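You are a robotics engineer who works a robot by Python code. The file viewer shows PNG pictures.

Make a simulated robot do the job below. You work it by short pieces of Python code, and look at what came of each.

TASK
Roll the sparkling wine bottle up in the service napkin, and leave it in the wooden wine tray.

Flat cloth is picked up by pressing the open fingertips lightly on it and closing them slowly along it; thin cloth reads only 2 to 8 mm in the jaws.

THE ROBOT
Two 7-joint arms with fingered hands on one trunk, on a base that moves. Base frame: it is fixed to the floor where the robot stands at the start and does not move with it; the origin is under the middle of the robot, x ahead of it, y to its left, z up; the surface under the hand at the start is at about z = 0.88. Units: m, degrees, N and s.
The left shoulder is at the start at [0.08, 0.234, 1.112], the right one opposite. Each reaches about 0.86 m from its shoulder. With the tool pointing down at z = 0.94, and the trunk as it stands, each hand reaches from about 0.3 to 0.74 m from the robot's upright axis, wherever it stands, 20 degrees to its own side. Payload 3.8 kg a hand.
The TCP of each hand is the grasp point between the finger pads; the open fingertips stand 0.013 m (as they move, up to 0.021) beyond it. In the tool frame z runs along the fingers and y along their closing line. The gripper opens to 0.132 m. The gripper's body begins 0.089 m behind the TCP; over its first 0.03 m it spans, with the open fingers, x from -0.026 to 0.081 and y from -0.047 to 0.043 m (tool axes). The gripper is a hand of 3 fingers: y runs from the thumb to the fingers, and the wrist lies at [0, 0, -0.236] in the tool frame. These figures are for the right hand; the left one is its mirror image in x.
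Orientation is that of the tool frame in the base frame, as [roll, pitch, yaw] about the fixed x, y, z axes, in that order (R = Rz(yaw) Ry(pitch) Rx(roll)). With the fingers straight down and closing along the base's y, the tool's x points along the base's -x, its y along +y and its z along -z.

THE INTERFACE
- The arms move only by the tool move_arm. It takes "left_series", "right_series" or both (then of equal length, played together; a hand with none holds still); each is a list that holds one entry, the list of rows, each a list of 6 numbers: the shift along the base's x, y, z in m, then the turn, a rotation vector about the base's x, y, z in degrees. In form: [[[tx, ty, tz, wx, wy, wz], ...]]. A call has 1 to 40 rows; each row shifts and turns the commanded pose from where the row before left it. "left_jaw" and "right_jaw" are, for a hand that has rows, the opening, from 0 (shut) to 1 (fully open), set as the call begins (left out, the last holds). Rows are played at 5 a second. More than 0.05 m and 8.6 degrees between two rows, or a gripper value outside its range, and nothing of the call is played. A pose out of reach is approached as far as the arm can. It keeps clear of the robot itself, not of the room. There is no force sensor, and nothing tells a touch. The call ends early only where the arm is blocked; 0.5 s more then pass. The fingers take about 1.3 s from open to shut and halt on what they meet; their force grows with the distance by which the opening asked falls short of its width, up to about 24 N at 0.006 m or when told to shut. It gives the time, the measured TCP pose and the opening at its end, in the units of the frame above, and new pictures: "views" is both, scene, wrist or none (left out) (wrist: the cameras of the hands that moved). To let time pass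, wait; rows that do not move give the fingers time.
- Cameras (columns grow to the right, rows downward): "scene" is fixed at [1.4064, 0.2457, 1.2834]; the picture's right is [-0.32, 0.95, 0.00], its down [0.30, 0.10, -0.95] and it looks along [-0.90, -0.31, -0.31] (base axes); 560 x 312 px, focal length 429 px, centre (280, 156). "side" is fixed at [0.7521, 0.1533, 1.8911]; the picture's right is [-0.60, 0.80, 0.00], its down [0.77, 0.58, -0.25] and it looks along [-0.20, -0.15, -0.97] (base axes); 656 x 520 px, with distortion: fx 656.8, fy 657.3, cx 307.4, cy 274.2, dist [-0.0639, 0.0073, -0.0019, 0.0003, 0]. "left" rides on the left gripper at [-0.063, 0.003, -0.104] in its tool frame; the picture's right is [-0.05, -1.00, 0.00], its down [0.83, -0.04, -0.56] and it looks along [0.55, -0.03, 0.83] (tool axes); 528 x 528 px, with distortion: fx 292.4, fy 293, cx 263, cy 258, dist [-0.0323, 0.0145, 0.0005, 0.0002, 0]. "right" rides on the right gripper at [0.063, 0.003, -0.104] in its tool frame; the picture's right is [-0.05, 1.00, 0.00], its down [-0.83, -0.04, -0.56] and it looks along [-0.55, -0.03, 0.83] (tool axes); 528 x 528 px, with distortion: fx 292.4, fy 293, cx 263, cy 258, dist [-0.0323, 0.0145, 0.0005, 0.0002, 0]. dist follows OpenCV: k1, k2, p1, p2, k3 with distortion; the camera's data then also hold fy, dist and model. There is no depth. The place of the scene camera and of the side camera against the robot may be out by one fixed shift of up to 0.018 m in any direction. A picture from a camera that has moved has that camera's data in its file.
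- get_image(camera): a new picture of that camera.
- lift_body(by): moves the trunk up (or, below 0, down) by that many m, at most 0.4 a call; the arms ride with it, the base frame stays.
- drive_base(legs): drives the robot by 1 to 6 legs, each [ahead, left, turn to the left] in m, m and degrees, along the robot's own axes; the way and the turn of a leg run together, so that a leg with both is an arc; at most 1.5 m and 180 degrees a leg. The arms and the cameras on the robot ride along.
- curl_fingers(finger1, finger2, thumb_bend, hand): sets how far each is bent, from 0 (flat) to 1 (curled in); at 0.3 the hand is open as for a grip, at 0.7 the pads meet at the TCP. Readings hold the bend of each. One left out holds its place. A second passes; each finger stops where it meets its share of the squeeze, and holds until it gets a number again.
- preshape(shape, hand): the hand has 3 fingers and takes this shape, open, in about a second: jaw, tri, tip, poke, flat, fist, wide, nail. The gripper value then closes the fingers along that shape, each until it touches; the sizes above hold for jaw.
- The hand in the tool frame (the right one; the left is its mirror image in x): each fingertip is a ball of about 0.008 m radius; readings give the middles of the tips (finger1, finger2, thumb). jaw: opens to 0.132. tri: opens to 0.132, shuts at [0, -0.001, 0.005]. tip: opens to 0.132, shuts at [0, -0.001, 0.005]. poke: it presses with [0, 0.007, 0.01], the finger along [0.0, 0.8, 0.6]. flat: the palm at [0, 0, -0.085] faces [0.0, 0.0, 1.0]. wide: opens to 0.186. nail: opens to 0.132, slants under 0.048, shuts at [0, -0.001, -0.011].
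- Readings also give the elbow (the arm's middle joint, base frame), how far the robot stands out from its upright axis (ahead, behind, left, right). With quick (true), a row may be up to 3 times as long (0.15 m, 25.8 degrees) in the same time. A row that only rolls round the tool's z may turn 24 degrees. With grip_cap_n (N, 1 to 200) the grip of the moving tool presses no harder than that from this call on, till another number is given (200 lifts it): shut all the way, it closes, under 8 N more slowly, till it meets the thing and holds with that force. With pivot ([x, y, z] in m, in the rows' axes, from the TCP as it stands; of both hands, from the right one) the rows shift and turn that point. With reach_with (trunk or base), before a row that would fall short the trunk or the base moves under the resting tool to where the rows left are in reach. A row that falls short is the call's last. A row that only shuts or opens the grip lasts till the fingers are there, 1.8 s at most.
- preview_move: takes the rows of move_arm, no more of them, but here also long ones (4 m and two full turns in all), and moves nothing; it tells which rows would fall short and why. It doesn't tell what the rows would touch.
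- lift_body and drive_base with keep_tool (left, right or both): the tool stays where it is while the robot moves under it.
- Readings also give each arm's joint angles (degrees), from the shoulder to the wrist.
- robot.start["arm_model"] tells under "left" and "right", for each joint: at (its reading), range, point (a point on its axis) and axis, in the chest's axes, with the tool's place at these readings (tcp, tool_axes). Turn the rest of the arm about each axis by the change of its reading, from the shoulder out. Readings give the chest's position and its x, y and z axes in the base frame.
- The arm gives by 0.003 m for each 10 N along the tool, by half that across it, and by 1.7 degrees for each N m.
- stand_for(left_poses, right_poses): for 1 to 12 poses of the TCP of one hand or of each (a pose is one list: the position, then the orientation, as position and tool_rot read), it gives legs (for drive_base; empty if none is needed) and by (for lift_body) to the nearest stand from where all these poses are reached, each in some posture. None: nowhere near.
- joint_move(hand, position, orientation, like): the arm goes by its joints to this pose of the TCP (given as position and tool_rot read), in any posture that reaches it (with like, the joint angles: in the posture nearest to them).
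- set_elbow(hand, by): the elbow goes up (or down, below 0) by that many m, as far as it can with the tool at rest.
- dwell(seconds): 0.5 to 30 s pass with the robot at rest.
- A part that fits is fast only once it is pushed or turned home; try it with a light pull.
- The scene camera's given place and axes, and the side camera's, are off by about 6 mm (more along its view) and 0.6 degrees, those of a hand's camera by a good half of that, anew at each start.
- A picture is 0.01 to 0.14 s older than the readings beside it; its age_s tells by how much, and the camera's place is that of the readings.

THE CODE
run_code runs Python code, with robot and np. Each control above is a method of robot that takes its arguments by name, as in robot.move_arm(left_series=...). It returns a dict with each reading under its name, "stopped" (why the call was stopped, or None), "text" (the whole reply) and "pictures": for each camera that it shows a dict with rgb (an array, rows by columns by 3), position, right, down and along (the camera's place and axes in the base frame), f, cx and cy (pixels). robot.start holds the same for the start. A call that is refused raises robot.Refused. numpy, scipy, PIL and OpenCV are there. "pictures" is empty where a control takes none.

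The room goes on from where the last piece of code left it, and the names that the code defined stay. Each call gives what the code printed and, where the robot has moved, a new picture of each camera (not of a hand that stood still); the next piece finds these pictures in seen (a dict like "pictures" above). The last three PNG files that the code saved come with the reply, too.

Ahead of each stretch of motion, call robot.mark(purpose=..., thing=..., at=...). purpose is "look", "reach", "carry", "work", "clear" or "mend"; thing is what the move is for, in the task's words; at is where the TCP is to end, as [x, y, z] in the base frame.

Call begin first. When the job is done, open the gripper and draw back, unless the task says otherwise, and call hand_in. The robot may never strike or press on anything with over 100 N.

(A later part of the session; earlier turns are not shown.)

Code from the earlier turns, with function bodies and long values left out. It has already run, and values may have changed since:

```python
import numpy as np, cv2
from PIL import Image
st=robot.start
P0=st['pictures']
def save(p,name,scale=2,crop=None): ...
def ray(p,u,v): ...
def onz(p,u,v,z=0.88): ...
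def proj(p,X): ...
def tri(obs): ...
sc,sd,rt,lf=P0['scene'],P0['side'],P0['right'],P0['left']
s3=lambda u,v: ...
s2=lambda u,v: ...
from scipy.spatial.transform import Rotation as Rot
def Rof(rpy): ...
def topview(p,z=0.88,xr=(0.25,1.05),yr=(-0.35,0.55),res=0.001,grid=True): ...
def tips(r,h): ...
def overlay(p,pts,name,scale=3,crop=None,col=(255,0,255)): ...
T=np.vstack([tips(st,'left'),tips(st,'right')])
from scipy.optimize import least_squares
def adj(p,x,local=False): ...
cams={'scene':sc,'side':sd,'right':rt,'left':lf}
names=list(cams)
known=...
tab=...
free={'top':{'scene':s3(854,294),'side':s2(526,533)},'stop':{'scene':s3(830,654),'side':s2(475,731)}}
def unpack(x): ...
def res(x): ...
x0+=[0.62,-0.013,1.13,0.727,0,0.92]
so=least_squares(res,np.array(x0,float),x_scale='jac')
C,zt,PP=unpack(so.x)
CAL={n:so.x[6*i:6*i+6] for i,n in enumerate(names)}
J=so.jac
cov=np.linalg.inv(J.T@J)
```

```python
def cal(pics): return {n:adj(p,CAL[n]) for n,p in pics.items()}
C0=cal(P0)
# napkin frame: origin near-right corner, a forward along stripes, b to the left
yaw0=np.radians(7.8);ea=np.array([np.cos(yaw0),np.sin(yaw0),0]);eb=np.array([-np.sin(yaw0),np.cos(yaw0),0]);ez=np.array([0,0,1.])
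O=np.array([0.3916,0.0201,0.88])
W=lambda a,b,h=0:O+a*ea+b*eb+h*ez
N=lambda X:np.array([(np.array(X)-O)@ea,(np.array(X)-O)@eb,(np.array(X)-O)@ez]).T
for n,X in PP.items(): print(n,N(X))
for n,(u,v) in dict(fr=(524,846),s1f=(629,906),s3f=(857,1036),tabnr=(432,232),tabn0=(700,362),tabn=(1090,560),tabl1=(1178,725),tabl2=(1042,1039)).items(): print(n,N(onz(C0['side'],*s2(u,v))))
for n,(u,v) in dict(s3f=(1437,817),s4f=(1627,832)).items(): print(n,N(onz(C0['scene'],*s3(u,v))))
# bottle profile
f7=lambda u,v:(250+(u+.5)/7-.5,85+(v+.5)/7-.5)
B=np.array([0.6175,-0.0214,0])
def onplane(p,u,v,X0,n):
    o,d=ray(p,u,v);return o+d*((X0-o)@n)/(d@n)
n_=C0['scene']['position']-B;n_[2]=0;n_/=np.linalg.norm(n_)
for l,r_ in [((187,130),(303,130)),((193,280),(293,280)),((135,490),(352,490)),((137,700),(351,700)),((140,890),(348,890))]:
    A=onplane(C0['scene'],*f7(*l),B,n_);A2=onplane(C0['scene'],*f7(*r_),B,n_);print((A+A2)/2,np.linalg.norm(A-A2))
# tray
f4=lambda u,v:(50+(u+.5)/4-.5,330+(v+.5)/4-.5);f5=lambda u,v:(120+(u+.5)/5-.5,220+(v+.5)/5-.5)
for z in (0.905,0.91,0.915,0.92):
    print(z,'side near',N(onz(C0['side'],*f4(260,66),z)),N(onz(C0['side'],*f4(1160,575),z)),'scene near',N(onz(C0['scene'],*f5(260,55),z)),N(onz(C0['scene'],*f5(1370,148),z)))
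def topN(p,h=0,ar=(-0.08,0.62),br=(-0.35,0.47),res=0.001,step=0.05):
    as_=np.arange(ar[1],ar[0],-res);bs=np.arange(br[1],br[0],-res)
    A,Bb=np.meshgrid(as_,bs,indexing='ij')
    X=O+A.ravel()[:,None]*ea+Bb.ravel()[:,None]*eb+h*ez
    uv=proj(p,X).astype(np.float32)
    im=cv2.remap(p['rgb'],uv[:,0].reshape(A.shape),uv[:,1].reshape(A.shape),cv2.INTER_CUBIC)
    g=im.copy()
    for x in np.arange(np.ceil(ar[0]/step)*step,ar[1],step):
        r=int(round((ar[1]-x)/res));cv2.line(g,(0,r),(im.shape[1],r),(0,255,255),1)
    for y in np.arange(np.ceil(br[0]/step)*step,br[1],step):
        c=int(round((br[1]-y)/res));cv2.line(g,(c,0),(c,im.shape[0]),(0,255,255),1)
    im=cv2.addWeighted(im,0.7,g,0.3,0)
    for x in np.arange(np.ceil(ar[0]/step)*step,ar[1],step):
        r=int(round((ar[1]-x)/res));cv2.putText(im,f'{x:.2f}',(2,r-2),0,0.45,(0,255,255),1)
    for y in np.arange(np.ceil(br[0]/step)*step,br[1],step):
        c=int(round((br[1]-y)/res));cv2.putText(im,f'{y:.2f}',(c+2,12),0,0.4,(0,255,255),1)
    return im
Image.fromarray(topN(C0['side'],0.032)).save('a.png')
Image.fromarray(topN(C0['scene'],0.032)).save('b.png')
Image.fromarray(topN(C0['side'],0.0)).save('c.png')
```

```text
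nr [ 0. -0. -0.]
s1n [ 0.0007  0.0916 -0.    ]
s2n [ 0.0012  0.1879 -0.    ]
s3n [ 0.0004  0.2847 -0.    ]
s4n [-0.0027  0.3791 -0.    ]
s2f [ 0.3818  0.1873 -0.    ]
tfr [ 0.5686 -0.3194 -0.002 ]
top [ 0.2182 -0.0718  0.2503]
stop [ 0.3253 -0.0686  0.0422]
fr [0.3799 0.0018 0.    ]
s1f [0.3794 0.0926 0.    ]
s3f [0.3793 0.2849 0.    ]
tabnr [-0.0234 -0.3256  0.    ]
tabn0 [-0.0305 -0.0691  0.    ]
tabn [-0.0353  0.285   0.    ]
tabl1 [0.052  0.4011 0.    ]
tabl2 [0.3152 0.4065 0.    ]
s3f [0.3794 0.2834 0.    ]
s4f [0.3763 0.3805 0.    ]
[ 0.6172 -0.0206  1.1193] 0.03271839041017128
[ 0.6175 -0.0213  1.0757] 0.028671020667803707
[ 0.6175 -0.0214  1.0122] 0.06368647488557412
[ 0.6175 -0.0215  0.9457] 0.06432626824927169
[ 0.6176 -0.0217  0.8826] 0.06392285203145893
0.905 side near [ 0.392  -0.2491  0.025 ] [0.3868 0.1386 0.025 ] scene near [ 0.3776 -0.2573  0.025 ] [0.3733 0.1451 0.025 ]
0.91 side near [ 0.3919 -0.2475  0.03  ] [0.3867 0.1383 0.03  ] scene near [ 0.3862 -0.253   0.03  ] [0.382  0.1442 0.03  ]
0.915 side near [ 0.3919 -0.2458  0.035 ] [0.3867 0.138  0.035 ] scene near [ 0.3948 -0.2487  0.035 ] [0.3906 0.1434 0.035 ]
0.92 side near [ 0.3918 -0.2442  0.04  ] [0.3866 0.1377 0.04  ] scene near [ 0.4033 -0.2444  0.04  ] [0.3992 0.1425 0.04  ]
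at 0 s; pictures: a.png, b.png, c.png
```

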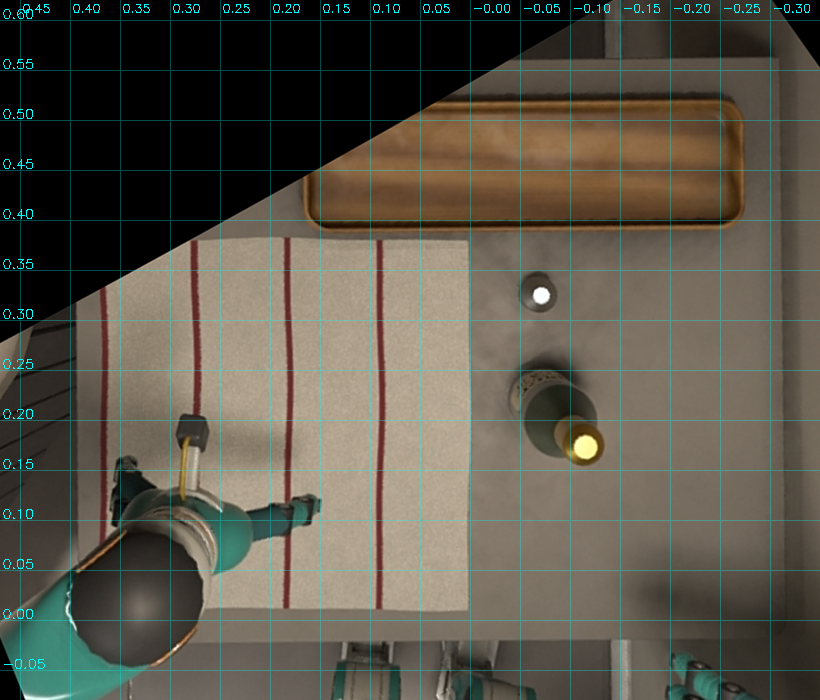

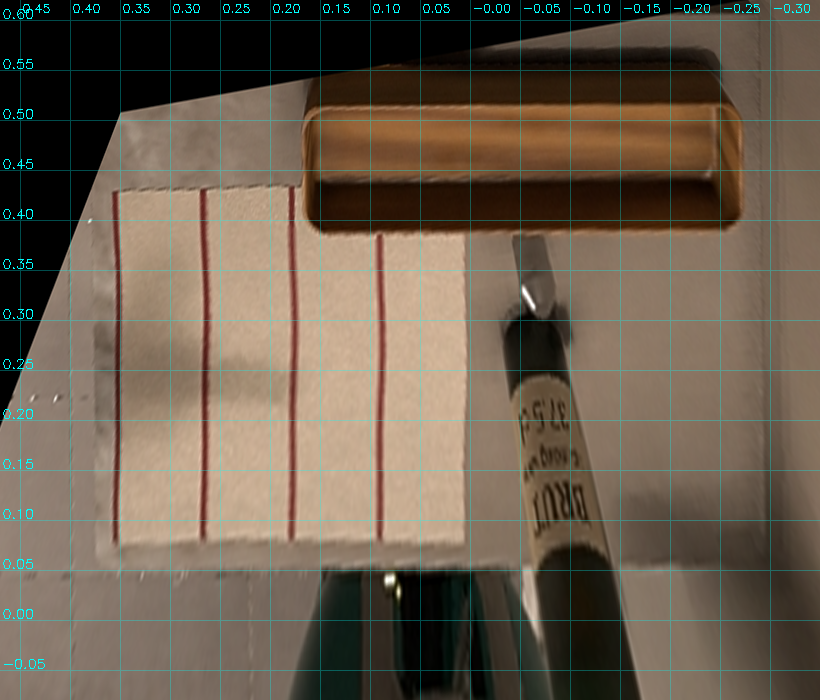

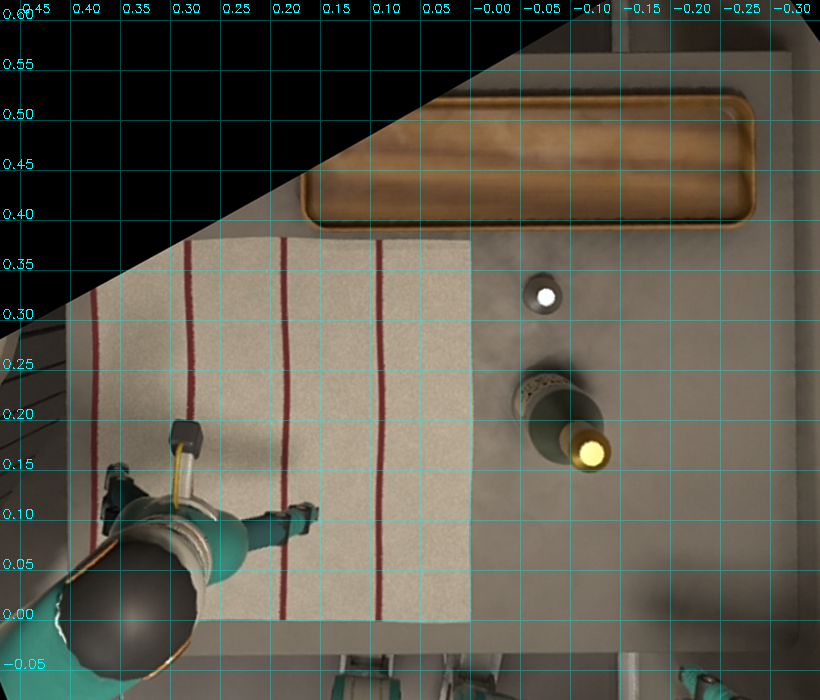

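```python
def gam(im,g=0.6): return (255*(im/255.)**g).astype(np.uint8)
save(gam(lf['rgb']),'a.png',4,(0,0,160,300))
save(gam(sd['rgb']),'b.png',5,(490,300,656,520))
save(gam(sc['rgb']),'c.png',4,(380,0,560,312))
```

```text
at 0 s; pictures: a.png, b.png, c.png
```

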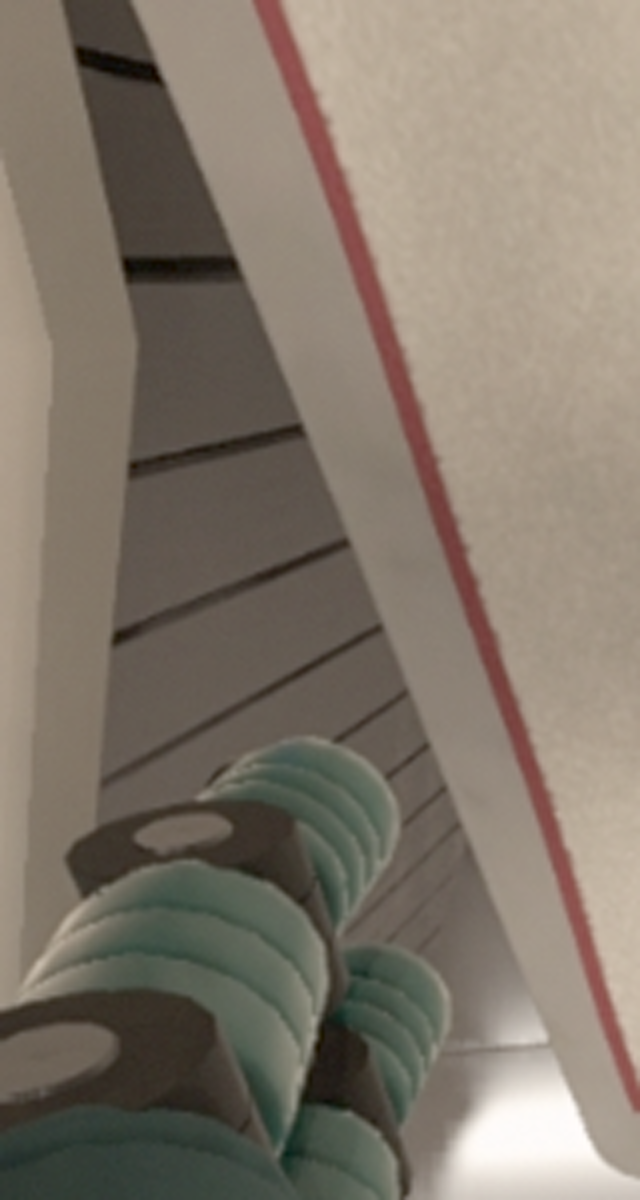

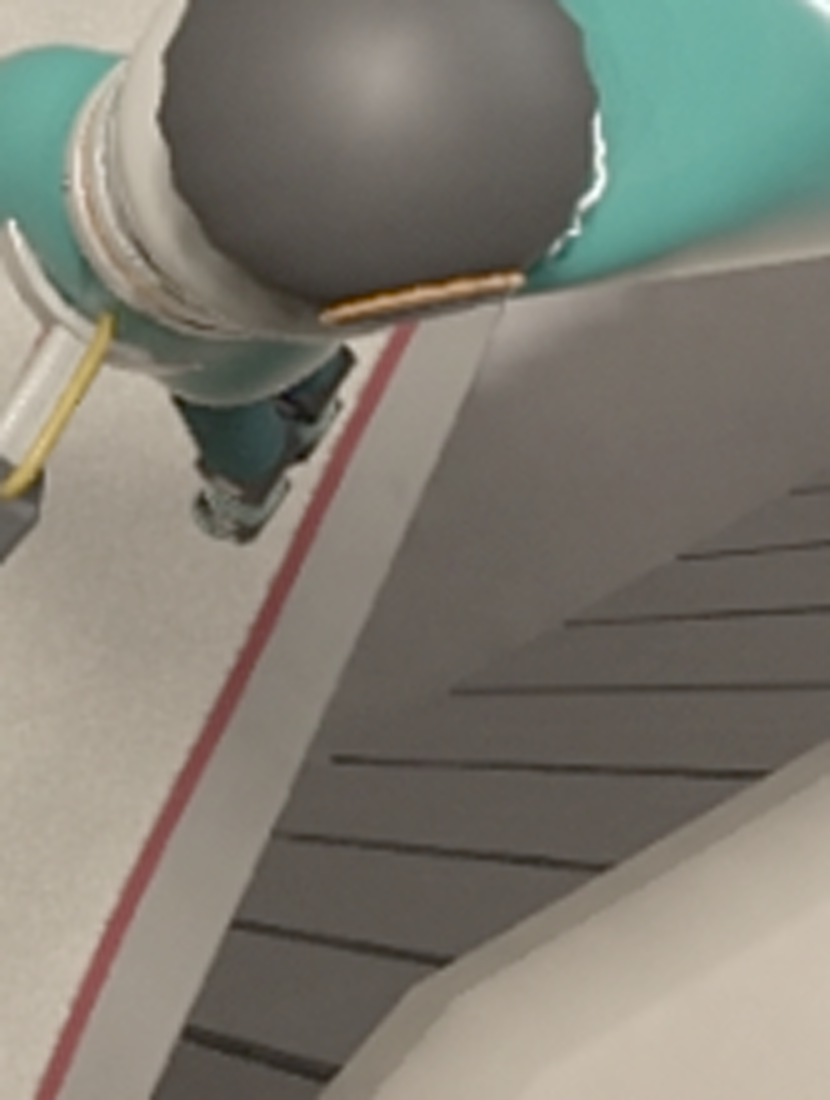

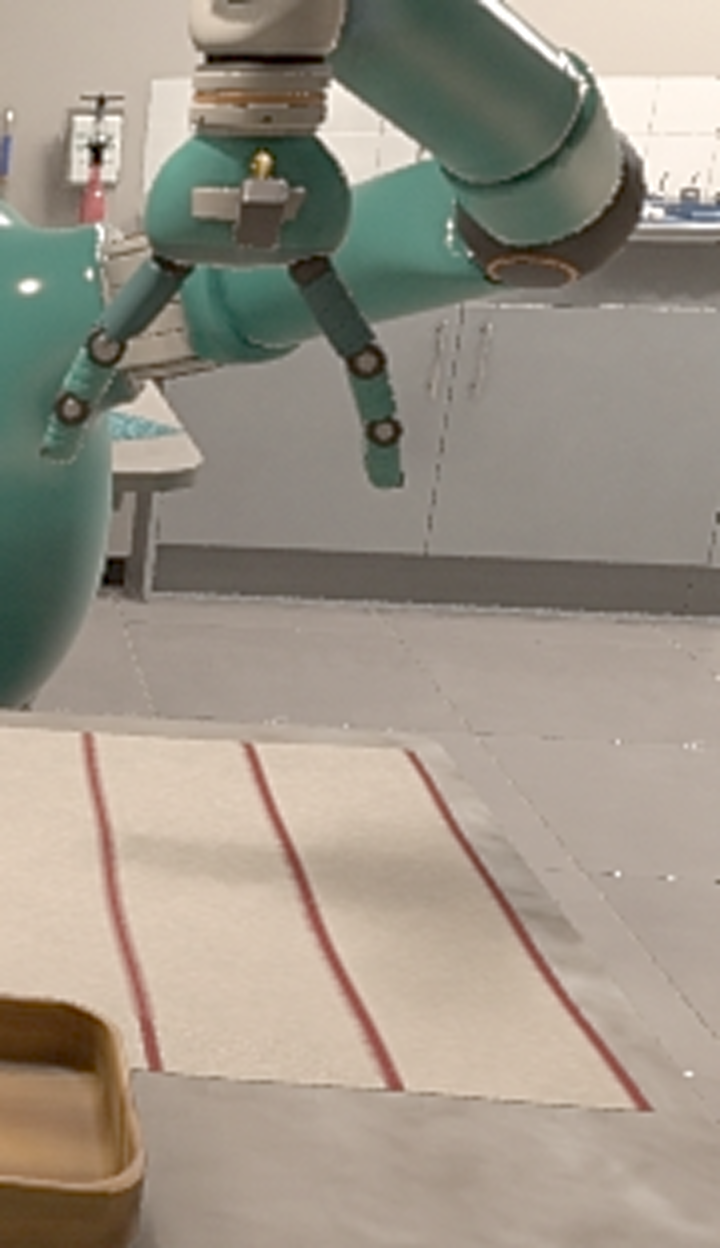

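```python
fa=lambda u,v:((u+.5)/4-.5,(v+.5)/4-.5);fb=lambda u,v:(490+(u+.5)/5-.5,300+(v+.5)/5-.5)
X,e=tri([(C0['left'],*fa(137,345)),(C0['side'],*fb(413,983))]);print('outer corner',X,N(X),e)
X2,e=tri([(C0['left'],*fa(52,345)),(C0['side'],*fb(452,1000))]);print('inner corner',X2,N(X2),e)
for uv in [(829,740),(318,1099)]: Y=onz(C0['side'],*fb(*uv),X[2]);print(Y,N(Y))
for uv in [(100,800),(62,0)]: Y=onz(C0['left'],*fa(*uv),X[2]);print(Y,N(Y))
for uv in [(330,758),(450,690),(790,490)]: Y=onz(C0['side'],*fb(*uv),0);print('floor',Y,N(Y))
for uv in [(470,850),(440,930)]: Y=onz(C0['left'],*fa(*uv),0);print('floor L',Y,N(Y))
```

```text
outer corner [0.5627 0.537  0.8048] [ 0.2397  0.4889 -0.0752] [0.0007, 0.0007]
inner corner [0.5648 0.5385 0.837 ] [ 0.242  0.49  -0.043] [0.0001, 0.0001]
[0.4149 0.6091 0.8048] [ 0.1031  0.5804 -0.0752]
[0.6104 0.5316 0.8048] [ 0.2862  0.4771 -0.0752]
[0.4148 0.6069 0.8048] [ 0.1026  0.5782 -0.0752]
[0.6415 0.5253 0.8048] [ 0.3161  0.4666 -0.0752]
floor [0.3461 0.7214 0.    ] [ 0.0501  0.701  -0.88  ]
floor [0.273  0.7571 0.    ] [-0.0175  0.7463 -0.88  ]
floor [ 0.0571  0.8597 -0.    ] [-0.2174  0.8772 -0.88  ]
floor L [0.0069 0.8933 0.    ] [-0.2627  0.9173 -0.88  ]
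floor L [-0.0987  0.9525  0.    ] [-0.3593  0.9903 -0.88  ]
at 0 s; pictures: none, as the robot has not moved
```

```python
for uv in [(622,316),(800,25)]: Y=onz(C0['side'],*s2(*uv),0.0);print('skirting floor',Y,N(Y))
for uv in [(600,306),(785,10)]: Y=onz(C0['side'],*s2(*uv),0.08);print('skirting top',Y,N(Y))
print('knee',tri([(C0['side'],*s2(930,395)),(C0['left'],*s2(625,560))]))
for z in (0.8,0.88,0.95): print('belly',z,onz(C0['side'],*s2(930,228),z))
print('chest cam',tri([(C0['side'],*s2(948,179)),(C0['scene'],*s3(1044,347))]))
print('lower lip',tri([(C0['side'],*s2(966,241)),(C0['left'],*s2(684,695))]))
Rn=np.stack([ea,eb,ez],1)
def RN(x,y,z): return Rn@np.stack([x,y,z],1).astype(float)
def rv(ax,d): return Rot.from_rotvec(np.radians(d)*np.array(ax,float)).as_matrix()
Rdown_a=RN([0,1,0],[1,0,0],[0,0,-1])   # thumb near, fingers far
def pose6(p,R): return [float(v) for v in list(p)+list(Rot.from_matrix(R).as_euler('xyz',degrees=True))]
for tilt in (0,-15):
    Pt=pose6(W(0.454,-0.03,0.045),rv(eb,tilt)@Rdown_a)
    print(tilt,'R',robot.stand_for(right_poses=[Pt]))
    print(tilt,'L',robot.stand_for(left_poses=[Pt]))
```

```text
skirting floor [ 0.0515 -0.3684  0.    ] [-0.3897 -0.3387 -0.88  ]
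skirting floor [-0.5543 -0.4511 -0.    ] [-1.0011 -0.3385 -0.88  ]
skirting top [ 0.088  -0.3828  0.08  ] [-0.3555 -0.3579 -0.8   ]
skirting top [-0.5077 -0.4614  0.08  ] [-0.9563 -0.355  -0.8   ]
knee (array([0.1615, 0.1138, 0.6374]), [0.0063, 0.0063])
belly 0.8 [0.1037 0.0226 0.8   ]
belly 0.88 [0.1511 0.0317 0.88  ]
belly 0.95 [0.1926 0.0397 0.95  ]
chest cam (array([0.1784, 0.0328, 0.9993]), [0.0006, 0.0006])
lower lip (array([0.0774, 0.0569, 0.775 ]), [0.003, 0.003])
0 R {'stopped': None, 'text': 'legs: [[0.15, 0.0, 0.0], [0.0, 0.0, 60.0]]\nby: 0.0', 'legs': [[0.15, 0.0, 0.0], [0.0, 0.0, 60.0]], 'by': 0.0, 'pictures': {}}
0 L {'stopped': None, 'text': 'legs: [[0.15, 0.0, 0.0], [0.0, 0.0, -60.0]]\nby: 0.0', 'legs': [[0.15, 0.0, 0.0], [0.0, 0.0, -60.0]], 'by': 0.0, 'pictures': {}}
-15 R {'stopped': None, 'text': 'legs: [[0.15, 0.075, 0.0], [0.0, 0.0, 30.0]]\nby: 0.0', 'legs': [[0.15, 0.075, 0.0], [0.0, 0.0, 30.0]], 'by': 0.0, 'pictures': {}}
-15 L {'stopped': None, 'text': 'legs: [[0.15, 0.0, 0.0], [0.0, 0.0, -30.0]]\nby: 0.0', 'legs': [[0.15, 0.0, 0.0], [0.0, 0.0, -30.0]], 'by': 0.0, 'pictures': {}}
at 0 s; pictures: scene, side
```

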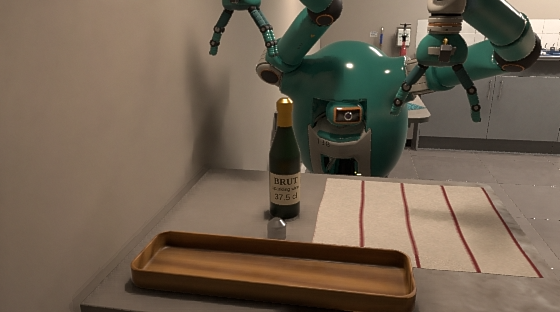

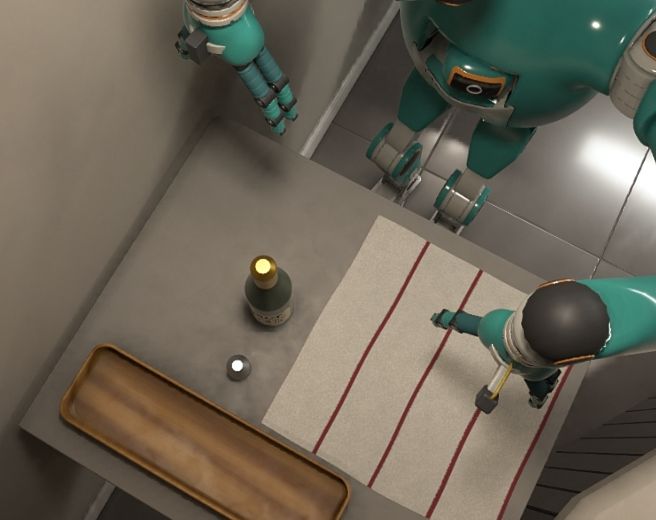

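```python
AM=st['arm_model']
def fk(h,q,full=False):
    m=AM[h];R=np.eye(3);t=np.zeros(3);pts=[]
    for i in range(7):
        p=np.array(m['point'][i]);ax=np.array(m['axis'][i]);ax=ax/np.linalg.norm(ax)
        pts.append(R@p+t)
        Ri=Rot.from_rotvec(ax*np.radians(q[i]-m['at'][i])).as_matrix()
        t=R@(p-Ri@p)+t;R=R@Ri
    P=R@np.array(m['tcp'])+t;Rt=R@np.array(m['tool_axes']).T
    return (P,Rt,np.array(pts)) if full else (P,Rt)
Rc0=np.array(st['chest axes']).T;pc0=np.array(st['chest position'])
for h in ('left','right'):
    P,Rt,pts=fk(h,st[h+'_joint angles'],True);print(pc0+Rc0@P,st[h+'_position'],pc0+Rc0@pts[3],np.round(Rc0@Rt,2).tolist())
b0=np.array([0.0046,-0.0062,0])
def chest(ar,br,hd,dz=0):
    Rz=rv(ez,hd+7.8);B=W(ar,br);B[2]=0
    return B+Rz@(pc0-b0)+dz*ez,Rz@Rc0
def ik(h,P,R,ch,q0,w=0.0003):
    pc,Rc=ch;Pl=Rc.T@(P-pc);Rl=Rc.T@R;rg=np.array(AM[h]['range']);q0=np.clip(q0,rg[:,0]+.01,rg[:,1]-.01)
    def f(q):
        p,r=fk(h,q);return np.r_[(p-Pl)*100,Rot.from_matrix(r@Rl.T).as_rotvec()*30,(q-q0)*w]
    s=least_squares(f,q0,bounds=(rg[:,0],rg[:,1]),max_nfev=60)
    p,r,pts=fk(h,s.x,True)
    return s.x,np.linalg.norm(s.fun[:3])/100,np.degrees(np.linalg.norm(s.fun[3:6])/30),N(pc+Rc@pts[3])
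from scipy.spatial.transform import Slerp
def chain(h,poses,ch,q0=None):
    q=np.array(st[h+'_joint angles'] if q0 is None else q0,float);p,r=fk(h,q);p=ch[0]+ch[1]@p;r=ch[1]@r
    for n,P,R in poses:
        sl=Slerp([0,1],Rot.from_matrix([r,R]))
        for t in np.linspace(0,1,5)[1:]: q,e,er,el=ik(h,p+(P-p)*t,sl(t).as_matrix(),ch,q)
        p,r=P,R;print(f'  {h} {n:8s} q',np.round(q).astype(int),f'err {e:.3f} {er:.1f} elbow',np.round(el,2))
RL_b=RN([-1,0,0],[0,1,0],[0,0,-1])  # as at start: fingers on the left
RR_b=RN([1,0,0],[0,-1,0],[0,0,-1])  # right hand, fingers on the right
Rside=rv(ea,-90)@Rdown_a
print(Rn.T@Rside)
for ar,br in [(-0.31,0.22),(-0.35,0.22)]:
    print(ar,br);ch=chest(ar,br,0)
    chain('left',[('pre',W(0.218,0.04,0.11),rv(ea,10)@Rside),('grip',W(0.218,-0.072,0.10),rv(ea,10)@Rside),('lay',W(0.17,0.205,0.035),rv(ea,10)@Rdown_a),('pinch',W(0.018,0.34,0.02),RL_b),('over',W(0.13,0.34,0.12),RL_b),('tuck',W(0.19,0.34,0.02),rv(eb,30)@RL_b),('roll0',W(0.12,0.23,0.08),Rdown_a),('roll1',W(0.39,0.23,0.08),Rdown_a)],ch)
    chain('right',[('pinch',W(0.018,0.04,0.02),RL_b),('over',W(0.13,0.04,0.12),RL_b),('tuck',W(0.19,0.04,0.02),rv(eb,30)@RL_b),('roll0',W(0.12,0.23,0.08),Rdown_a),('roll1',W(0.39,0.23,0.08),rv(eb,-15)@Rdown_a),('tray',W(0.454,-0.03,0.045),rv(eb,-20)@Rdown_a)],ch)
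```

```text
[0.5364 0.262  1.1029] [0.536, 0.2617, 1.1038] [0.3233 0.4245 1.2073] [[-1.0, 0.0, -0.0], [0.0, 1.0, 0.0], [0.0, 0.0, -1.0]]
[ 0.4782 -0.168   1.2064] [0.4779, -0.1669, 1.2065] [ 0.2528 -0.0296  1.3028] [[-1.0, -0.0, 0.0], [-0.0, 1.0, 0.0], [-0.0, 0.0, -1.0]]
[[ 0.  1.  0.]
 [ 0. -0. -1.]
 [-1.  0. -0.]]
-0.31 0.22
  left pre      q [  84   31  -48   85  -65   36 -141] err 0.000 0.0 elbow [0.06 0.52 0.1 ]
  left grip     q [  92   14  -53   66  -65   32 -145] err 0.000 0.0 elbow [0.06 0.41 0.11]
  left lay      q [ 127   30  -89   83  -76   90 -102] err 0.000 0.0 elbow [0.08 0.45 0.31]
  left pinch    q [129  65 -95 137 -79  71   6] err 0.000 0.0 elbow [0.02 0.62 0.35]
  left over     q [135  64 -90 110 -66  84 -18] err 0.000 0.0 elbow [0.01 0.61 0.37]
  left tuck     q [117  43 -93  65 -54 101 -45] err 0.000 0.0 elbow [0.08 0.53 0.27]
  left roll0    q [125  45 -79 103 -74  88 -94] err 0.000 0.0 elbow [0.07 0.52 0.32]
  left roll1    q [ 125   12  -87   11  -76   91 -154] err 0.030 4.5 elbow [0.07 0.35 0.27]
  right pinch    q [167 -23 147 139  79  71  21] err 0.024 3.4 elbow [-0.1   0.25  0.37]
  right over     q [169 -18 140 113  64  79  43] err 0.000 0.0 elbow [-0.09  0.24  0.4 ]
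  right tuck     q [137  -3 140  68  52  99  64] err 0.000 0.0 elbow [0.04 0.15 0.31]
  right roll0    q [164 -23 147  85  68  91 163] err 0.064 8.3 elbow [-0.09  0.25  0.36]
  right roll1    q [134 -18 112  51  90  78 172] err 0.020 4.1 elbow [0.01 0.2  0.27]
  right tray     q [121  11 109  35  92  73 159] err 0.000 0.0 elbow [0.08 0.04 0.25]
-0.35 0.22
  left pre      q [  84   24  -40   73  -67   46 -147] err 0.000 0.0 elbow [0.02 0.49 0.09]
  left grip     q [  94    9  -45   51  -62   41 -155] err 0.000 0.0 elbow [0.02 0.38 0.12]
  left lay      q [ 123   27  -85   72  -80   94 -110] err 0.000 0.0 elbow [0.04 0.43 0.29]
  left pinch    q [121  65 -88 130 -80  77  -1] err 0.000 0.0 elbow [-0.01  0.63  0.32]
  left over     q [128  61 -83 101 -70  90 -22] err 0.000 0.0 elbow [-0.01  0.6   0.35]
  left tuck     q [115  34 -87  45 -61 109 -53] err 0.000 0.0 elbow [0.05 0.49 0.25]
  left roll0    q [ 121   42  -75   95  -78   92 -101] err 0.000 0.0 elbow [0.04 0.52 0.3 ]
  left roll1    q [ 124   13  -87   11  -76   88 -155] err 0.053 7.9 elbow [0.03 0.35 0.27]
  right pinch    q [164 -23 147 131  78  70  28] err 0.015 2.1 elbow [-0.13  0.25  0.36]
  right over     q [164 -15 138 104  63  80  47] err 0.000 0.0 elbow [-0.11  0.22  0.4 ]
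  right tuck     q [131   3 139  51  53 104  71] err 0.000 0.0 elbow [0.02 0.11 0.28]
  right roll0    q [162 -23 147  80  67  88 167] err 0.040 5.4 elbow [-0.12  0.25  0.36]
  right roll1    q [132 -13 113  44  90  75 172] err 0.036 6.9 elbow [-0.01  0.18  0.27]
  right tray     q [116  21  96  11 102  72 172] err 0.017 2.4 elbow [ 0.05 -0.02  0.25]
at 0 s; pictures: none, as the robot has not moved
```

```python
ar,br=-0.305,0.20;ch=chest(ar,br,0)
qn=np.array([129,65,-95,137,-79,71,6.])
for wp in [(0.01,0.0,0.12),(0.018,0.03,0.15),(0.02,-0.02,0.2)]:
    q1,e,er,el=ik('right',W(*wp),RR_b,ch,qn);print(wp,np.round(q1),e,er,el)
q1,e,er,el=ik('right',W(0.01,0.0,0.14),RR_b,ch,qn)
q0=np.array(st['right_joint angles'])
for t in np.linspace(0,1,11):
    p,r,pts=fk('right',q0+(q1-q0)*t,True);print(round(t,1),N(ch[0]+ch[1]@p),'z',(Rn.T@ch[1]@r)[:,2],'elbow',N(ch[0]+ch[1]@pts[3]),'wrist',N(ch[0]+ch[1]@pts[5]))
chain('right',[('pinch',W(0.018,0.04,0.02),RR_b),('over',W(0.13,0.04,0.12),RR_b),('tuck',W(0.22,0.04,0.05),rv(eb,30)@RR_b),('roll0',W(0.12,0.22,0.08),Rdown_a),('roll1',W(0.35,0.22,0.08),Rdown_a),('pick',W(0.345,0.2,0.04),rv(eb,-20)@Rdown_a),('tray',W(0.454,-0.04,0.045),rv(eb,-15)@Rdown_a)],ch,q1)
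chain('left',[('pre',W(0.218,0.03,0.135),rv(ea,22)@Rside),('grip',W(0.218,-0.072,0.094),rv(ea,22)@Rside),('lay',W(0.185,0.2,0.035),rv(ea,22)@Rdown_a),('pinch',W(0.018,0.34,0.02),RL_b),('tuck',W(0.22,0.34,0.05),rv(eb,30)@RL_b)],ch)
print((Rn.T@rv(ea,22)@Rside)[:,2],(Rn.T@rv(ea,22)@Rdown_a)[:,2])
```

```text
(0.01, 0.0, 0.12) [138.  90. -88. 140. -61.  85. -13.] 1.0591675155801537e-07 1.235942416297518e-05 [-0.0833 -0.2839  0.3666]
(0.018, 0.03, 0.15) [141.  83. -85. 134. -57.  87. -10.] 9.270362680238539e-08 1.0084625926849914e-05 [-0.0596 -0.2588  0.3838]
(0.02, -0.02, 0.2) [144.  92. -82. 129. -52.  98. -20.] 1.2146482587043155e-07 1.353290269713237e-05 [-0.1009 -0.2873  0.3784]
0.0 [0.1686 0.0382 0.3264] z [ 0.0007  0.0005 -1.    ] elbow [-0.0568  0.1766  0.4228] wrist [0.1684 0.0381 0.5628]
0.1 [ 0.0993 -0.1185  0.3853] z [ 0.035  -0.156  -0.9872] elbow [-0.0362  0.1281  0.4475] wrist [ 0.091  -0.0815  0.6186]
0.2 [-0.0309 -0.2144  0.4213] z [-0.068  -0.2456 -0.967 ] elbow [-0.0218  0.0778  0.4639] wrist [-0.0148 -0.1563  0.6499]
0.3 [-0.1761 -0.2256  0.4376] z [-0.2245 -0.2118 -0.9512] elbow [-0.0129  0.0276  0.4726] wrist [-0.123  -0.1755  0.6625]
0.4 [-0.2862 -0.1595  0.44  ] z [-0.3366 -0.066  -0.9393] elbow [-0.0087 -0.0212  0.4744] wrist [-0.2066 -0.1439  0.662 ]
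0.5 [-0.327  -0.0505  0.4312] z [-0.3429  0.1228 -0.9313] elbow [-0.0083 -0.0685  0.47  ] wrist [-0.2459 -0.0796  0.6513]
0.6 [-0.2922  0.0554  0.409 ] z [-0.2455  0.2688 -0.9314] elbow [-0.0118 -0.1145  0.4599] wrist [-0.2342 -0.0081  0.6292]
0.7 [-0.2038  0.1197  0.3689] z [-0.1002  0.3144 -0.944 ] elbow [-0.0199 -0.1594  0.4444] wrist [-0.1801  0.0454  0.5921]
0.8 [-0.1     0.1248  0.3081] z [ 0.0186  0.2544 -0.9669] elbow [-0.0339 -0.2033  0.424 ] wrist [-0.1043  0.0646  0.5366]
0.9 [-0.0199  0.0769  0.229 ] z [ 0.0566  0.1297 -0.99  ] elbow [-0.0555 -0.2451  0.3993] wrist [-0.0332  0.0462  0.463 ]
1.0 [0.01 0.   0.14] z [ 0. -0. -1.] elbow [-0.0862 -0.2831  0.3714] wrist [ 0.01   -0.      0.3764]
  right pinch    q [126  77 -95 142 -80  73  -1] err 0.000 0.0 elbow [-0.02 -0.25  0.34]
  right over     q [133  73 -89 114 -67  86 -23] err 0.000 0.0 elbow [-0.01 -0.22  0.36]
  right tuck     q [118  46 -93  57 -55 107 -53] err 0.000 0.0 elbow [ 0.08 -0.11  0.28]
  right roll0    q [125  42 -78 102 -75  88 -93] err 0.000 0.0 elbow [ 0.08 -0.08  0.32]
  right roll1    q [ 126    9  -87   11  -75   95 -151] err 0.008 1.2 elbow [0.07 0.1  0.28]
  right pick     q [ 124    2 -147    2  -24   82 -154] err 0.047 7.1 elbow [0.06 0.11 0.23]
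  right tray     q [ 115   34  -76   17  -89   79 -172] err 0.001 0.2 elbow [ 0.09 -0.05  0.25]
  left pre      q [  92   34  -49   88  -76   45 -122] err 0.000 0.0 elbow [0.08 0.5  0.14]
  left grip     q [  96   18  -54   71  -79   40 -126] err 0.000 0.0 elbow [0.08 0.41 0.14]
  left lay      q [ 124   24  -86   75  -82  104 -104] err 0.000 0.0 elbow [0.09 0.39 0.29]
  left pinch    q [118  69 -83 140 -81  79   6] err 0.000 0.0 elbow [0.02 0.63 0.31]
  left tuck     q [120  41 -94  55 -53 107 -51] err 0.000 0.0 elbow [0.08 0.5  0.28]
[-0.     -0.9272 -0.3746] [ 0.      0.3746 -0.9272]
at 0 s; pictures: none, as the robot has not moved
```

```python
def to_now(P,R,ar,br,hd=0):
    Rz=rv(ez,hd+7.8+0.1);B=W(ar,br);B[2]=0
    return b0+Rz.T@(P-B),Rz.T@R
def longrows(p,R,poses):
    rows=[]
    for P,Rr in poses:
        rows.append([float(v) for v in np.r_[P-p,np.degrees(Rot.from_matrix(Rr@R.T).as_rotvec())]]);p,R=P,Rr
    return rows
def prev_from(h,poses,ar,br,hd=0):
    ps=[to_now(P,R,ar,br,hd) for P,R in poses]
    r=robot.preview_move(**{h+'_series':[longrows(np.array(st[h+'_position']),Rof(st[h+'_tool_rot']),ps)]})
    print(h,ar,br,'->',r['text'])
    return r
for ar,br in [(-0.305,0.20),(-0.33,0.15),(-0.36,0.10)]:
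    r=prev_from('right',[(W(0.018,0.03,0.14),RL_b),(W(0.018,0.04,0.02),RL_b),(W(0.13,0.04,0.12),RL_b),(W(0.22,0.04,0.05),rv(eb,30)@RL_b)],ar,br)
    r=prev_from('right',[(W(0.07,0.03,0.22),rv(ez,90)@RL_b),(W(0.018,0.03,0.14),RR_b),(W(0.018,0.04,0.02),RR_b),(W(0.13,0.04,0.12),RR_b),(W(0.22,0.04,0.05),rv(eb,30)@RR_b)],ar,br)
print(r.keys())
```

```text
right -0.305 0.2 -> right hand would fall short: row 1, 2, 3 (row 1: joint 1, 2 at its end (1 is at the shoulder); short by 0.128 m and 0.0 degrees; another posture of the arm reaches the last pose; with reach_with the robot looks for a place from which the rows are in reach)
right fingertips at the last pose, as now bent (base frame): [[0.517, -0.094, 0.932], [0.538, -0.094, 0.92], [0.527, -0.243, 0.927]]
right -0.305 0.2 -> right hand would fall short: row 1, 2, 3, 4 (row 1: joint 1, 2 at its end (1 is at the shoulder); short by 0.032 m and 19.0 degrees; another posture of the arm reaches the last pose; with reach_with the robot looks for a place from which the rows are in reach)
right fingertips at the last pose, as now bent (base frame): [[0.537, -0.242, 0.92], [0.516, -0.242, 0.932], [0.528, -0.093, 0.926]]
right -0.33 0.15 -> right hand would fall short: row 1, 2, 3 (row 1: joint 1, 2 at its end (1 is at the shoulder); short by 0.131 m and 0.0 degrees; another posture of the arm reaches the last pose; with reach_with the robot looks for a place from which the rows are in reach)
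right fingertips at the last pose, as now bent (base frame): [[0.542, -0.044, 0.932], [0.563, -0.044, 0.92], [0.552, -0.193, 0.927]]
right -0.33 0.15 -> right hand would fall short: row 1, 2, 3, 4 (row 1: joint 1, 2 at its end (1 is at the shoulder); short by 0.043 m and 27.0 degrees; another posture of the arm reaches the last pose; with reach_with the robot looks for a place from which the rows are in reach)
right fingertips at the last pose, as now bent (base frame): [[0.562, -0.192, 0.92], [0.542, -0.192, 0.932], [0.553, -0.043, 0.926]]
right -0.36 0.1 -> right hand would fall short: row 1, 2, 3, 4 (row 1: joint 1, 2 at its end (1 is at the shoulder); short by 0.133 m and 0.0 degrees; no clear posture reaches the last pose from here; it does with the base 0.1 m ahead and 0.0 to the left; it does with the tool turned by [18.0, -21.0, -11.0] degrees about the base axes; with reach_with the robot looks for a place from which the rows are in reach)
right fingertips at the last pose, as now bent (base frame): [[0.572, 0.006, 0.932], [0.593, 0.006, 0.92], [0.583, -0.143, 0.927]]
right -0.36 0.1 -> right hand would fall short: row 1, 2, 3, 4, 5 (row 1: joint 1, 2 at its end (1 is at the shoulder); short by 0.048 m and 29.0 degrees; no clear posture reaches the last pose from here; it does with the base 0.1 m ahead and 0.0 to the left; it does with the tool turned by [18.0, -21.0, -11.0] degrees about the base axes; with reach_with the robot looks for a place from which the rows are in reach)
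right fingertips at the last pose, as now bent (base frame): [[0.592, -0.142, 0.92], [0.572, -0.142, 0.932], [0.583, 0.007, 0.926]]
dict_keys(['stopped', 'text', 'right hand would fall short', 'right fingertips at the last pose, as now bent (base frame)', 'pictures'])
at 0 s; pictures: scene, side
```

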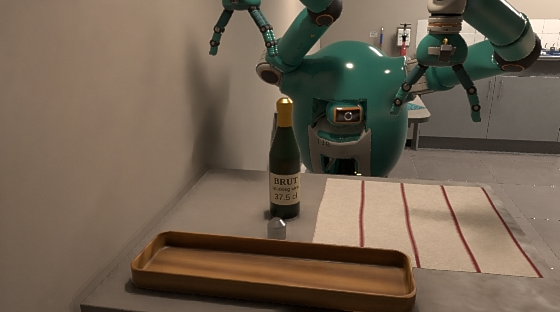

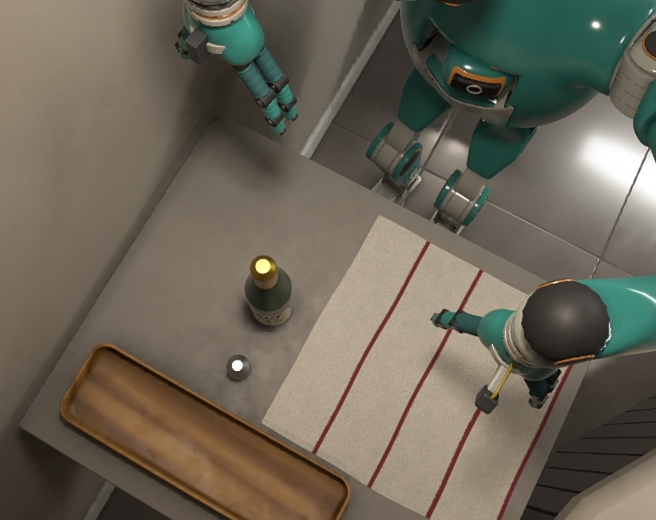

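```python
from scipy.interpolate import CubicSpline, PchipInterpolator
from scipy.spatial.transform import RotationSpline
CMD={h:(np.array(st[h+'_position']),Rof(st[h+'_tool_rot'])) for h in ('left','right')}
LAST=st
def ease(n,r=0.25):
    t=np.linspace(0,1,2001);v=np.minimum(1,np.minimum(t,1-t)/r);v=0.5-0.5*np.cos(np.pi*v);v=0.08+0.92*v
    s=np.cumsum(v);s=(s-s[0])/(s[-1]-s[0]);return np.interp(np.arange(1,n+1)/n,t,s)
def path(start,wps,vmax=0.04,wmax=7.5,n=None,r=0.25):
    P=np.array([start[0]]+[w[0] for w in wps]);Rs=Rot.from_matrix([start[1]]+[w[1] for w in wps])
    d=np.maximum(np.linalg.norm(np.diff(P,axis=0),axis=1)/vmax,np.degrees((Rs[1:]*Rs[:-1].inv()).magnitude())/wmax)+1e-6
    u=np.r_[0,np.cumsum(d)]
    fp=PchipInterpolator(u,P,axis=0)
    rvs=(Rs*Rs[0].inv()).as_rotvec();fr=PchipInterpolator(u,rvs,axis=0)
    def mk(n):
        s=ease(n,r)*u[-1];return list(zip(fp(s),(Rot.from_rotvec(fr(s))*Rs[0]).as_matrix()))
    if n: return mk(n)
    for n in range(2,80):
        ps=mk(n);rows=np.array(longrows(*start,ps))
        if np.linalg.norm(rows[:,:3],axis=1).max()<=min(vmax*1.12,0.0495) and np.linalg.norm(rows[:,3:],axis=1).max()<=min(wmax*1.12,8.5): return ps
    return ps
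def show(r,hs=('left','right')):
    print('t',r['time_s'],'stopped',r['stopped'],'chest',r['chest position'],'base',r['robot x, y, heading'])
    for h in hs:
        p=np.array(r[h+'_position']);R=Rof(r[h+'_tool_rot'])
        print(h,'N',N(p),'meas-cmd',Rn.T@(p-CMD[h][0]),'rot err',np.round(Rn.T@np.degrees(Rot.from_matrix(R@CMD[h][1].T).as_rotvec()),1),'gap',r[h+'_finger_gap'],'q',np.round(r[h+'_joint angles']).astype(int),'elbow',np.round(N(r[h+'_elbow']),2))
def go(left=None,right=None,quiet=False,**kw):
    global LAST
    a={}
    for h,ps in (('left',left),('right',right)):
        if ps is not None: a[h+'_series']=[longrows(*CMD[h],ps)]
    r=robot.move_arm(**a,**kw)
    for h,ps in (('left',left),('right',right)):
        if ps is not None: CMD[h]=(np.array(ps[-1][0]),np.array(ps[-1][1]))
    LAST=r
    if not quiet: show(r,[h for h,ps in (('left',left),('right',right)) if ps is not None])
    if r['stopped']: print('STOPPED',r['text'])
    return r
def pv(h,ps,start=None):
    r=robot.preview_move(**{h+'_series':[longrows(*(start or CMD[h]),ps)]});print(r['text']);return r
def mark(p,t,at): robot.mark(purpose=p,thing=t,at=[float(v) for v in at])
psi=20
Rg=rv(ea,psi)@Rside;Rl=rv(ea,psi)@Rdown_a
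Pg=W(0.2182,-0.0718,0.092)
Ppre=Pg-0.085*Rg[:,2]
sl=Slerp([0,1],Rot.from_matrix([CMD['left'][1],Rg]))
app=path(CMD['left'],[(Pg-0.17*Rg[:,2]+0.01*ez,sl(0.8).as_matrix()),(Ppre,Rg)])
print(len(app))
for p,R in app[::3]: print(N(p),'wrist',N(p-0.236*R[:,2]),'thumb',N(p-0.075*R[:,1]))
pv('left',app+[(Pg,Rg),(Pg+0.03*ez,Rg),(W(0.2,0.08,0.14),rv(ea,45)@Rg),(W(0.185,0.2,0.07),Rl),(W(0.185,0.2,0.034),Rl)]);
```

```text
17
[0.1767 0.2196 0.2238] wrist [0.1749 0.2222 0.4598] thumb [0.1654 0.1455 0.2245]
[0.1886 0.2115 0.2205] wrist [0.1606 0.2513 0.4514] thumb [0.1635 0.1414 0.2295]
[0.2026 0.1803 0.2056] wrist [0.1509 0.2821 0.4121] thumb [0.1567 0.1234 0.2221]
[0.2125 0.1329 0.1823] wrist [0.1608 0.2926 0.3482] thumb [0.1496 0.0954 0.1988]
[0.219  0.0747 0.1536] wrist [0.1911 0.2784 0.2695] thumb [0.1461 0.0596 0.1625]
[0.2183 0.0122 0.1231] wrist [0.2164 0.2332 0.2058] thumb [0.1433 0.0113 0.1237]
every row is in reach
left fingertips at the last pose, as now bent (base frame): [[0.623, 0.244, 0.905], [0.62, 0.266, 0.914], [0.474, 0.234, 0.91]]
at 0 s; pictures: scene, side
```

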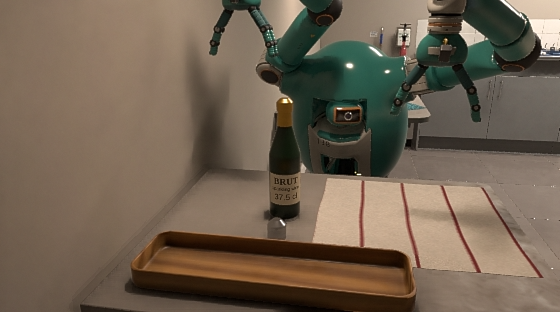

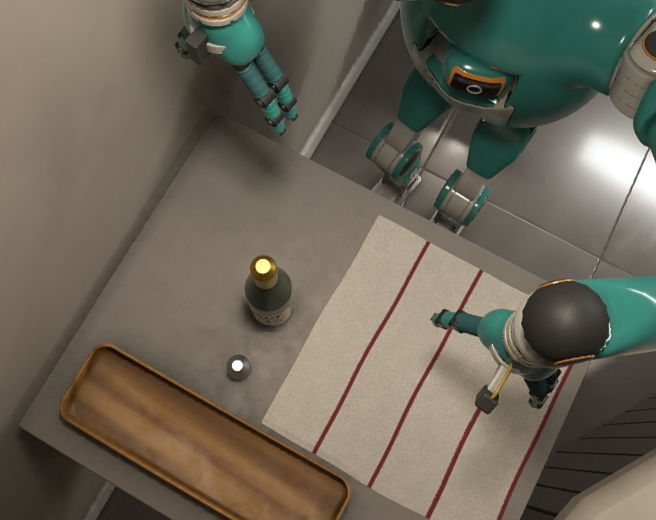

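```python
mark('reach','sparkling wine bottle',Pg)
r=go(left=app,left_jaw=1.0,views='both')
def bottle_pts(base,axis,n=24):
    axis=np.array(axis,float);u=np.cross(axis,[0.3,0.5,0.81]);u/=np.linalg.norm(u);v=np.cross(axis,u);pts=[]
    for s,rad in [(0,0.032),(0.067,0.032),(0.135,0.032),(0.195,0.0143),(0.24,0.0164)]:
        for t in np.linspace(0,2*np.pi,n,endpoint=False): pts.append(base+s*axis+rad*(np.cos(t)*u+np.sin(t)*v))
    return np.array(pts)
Cc=cal(r['pictures'])
overlay(Cc['left'],bottle_pts(W(0.2182,-0.0718,-0.002),ez),'a.png',2);
```

```text
t 4.1 stopped None chest [0.0327, 0.0005, 1.1] base [0.0046, -0.0062, -0.1]
left N [0.2189 0.0072 0.1197] meas-cmd [ 0.0007 -0.0009 -0.0014] rot err [-0.   0.2  0. ] gap 0.1319 q [  78   55  -35   83  -56   58 -146] elbow [-0.01  0.41  0.13]
at 4 s; pictures: scene, left, side, a.png
```

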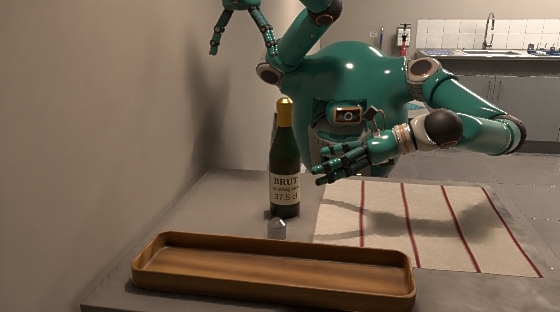

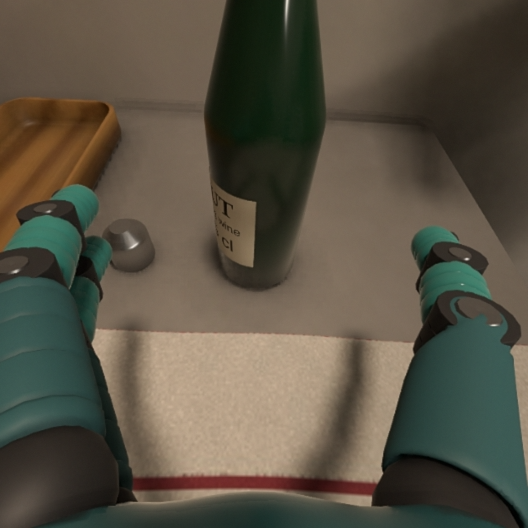

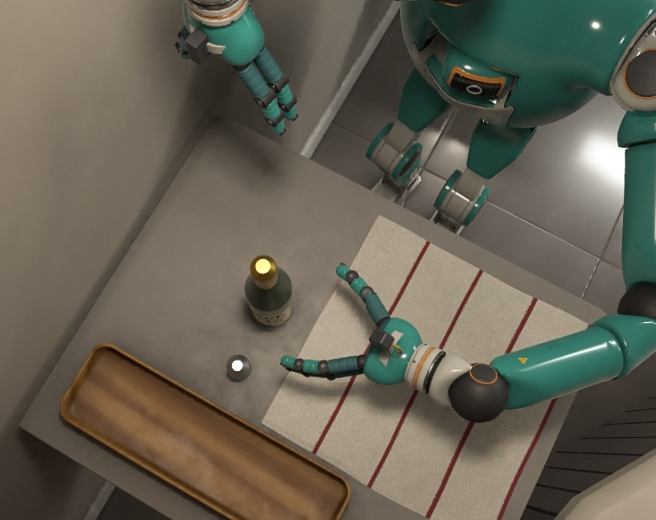

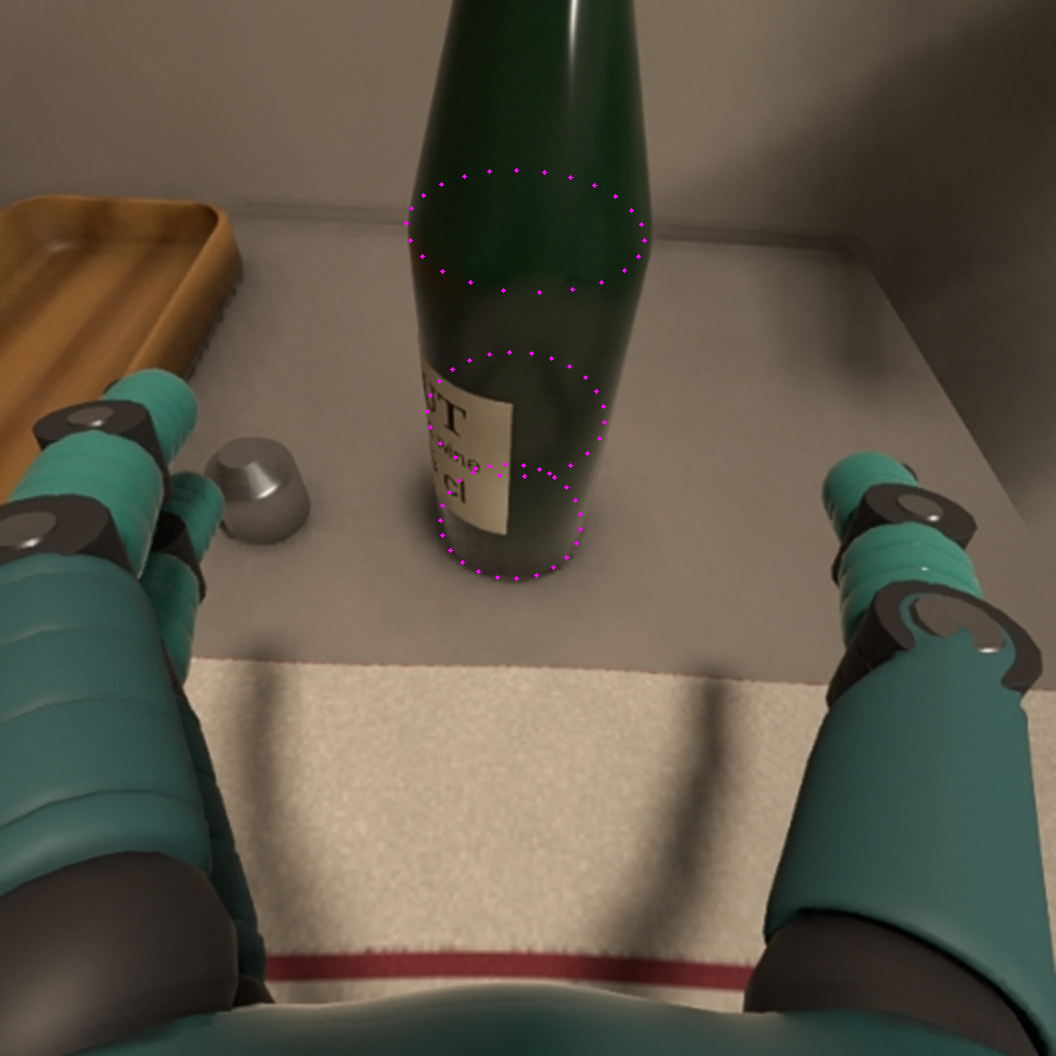

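```python
Pg=W(0.2176,-0.0718,0.092)
r=go(left=path(CMD['left'],[(Pg,Rg)],vmax=0.025),left_jaw=0.75)
r=go(left=[CMD['left']],left_jaw=0.0,views='both')
print(r['left_fingertips'],r['left_bend'])
```

```text
t 5.4 stopped None chest [0.0327, 0.0006, 1.1] base [0.0046, -0.0062, -0.1]
left N [ 0.2174 -0.0723  0.0917] meas-cmd [-0.0002 -0.0005 -0.0003] rot err [ 0.1  0.3 -0.2] gap 0.0985 q [  81   46  -41   80  -62   51 -143] elbow [0.01 0.36 0.12]
t 7.8 stopped None chest [0.0327, 0.0004, 1.1] base [0.0046, -0.0062, -0.1]
left N [ 0.2173 -0.0721  0.0921] meas-cmd [-0.0003 -0.0003  0.0001] rot err [ 0.1  0.3 -0.2] gap 0.0584 q [  81   46  -41   80  -62   51 -143] elbow [0.01 0.36 0.12]
[[-0.0116, 0.0381, 0.0056], [0.0114, 0.039, 0.0052], [0.0003, -0.037, 0.0044]] [0.52, 0.51, 0.53]
at 8 s; pictures: scene, left, side
```

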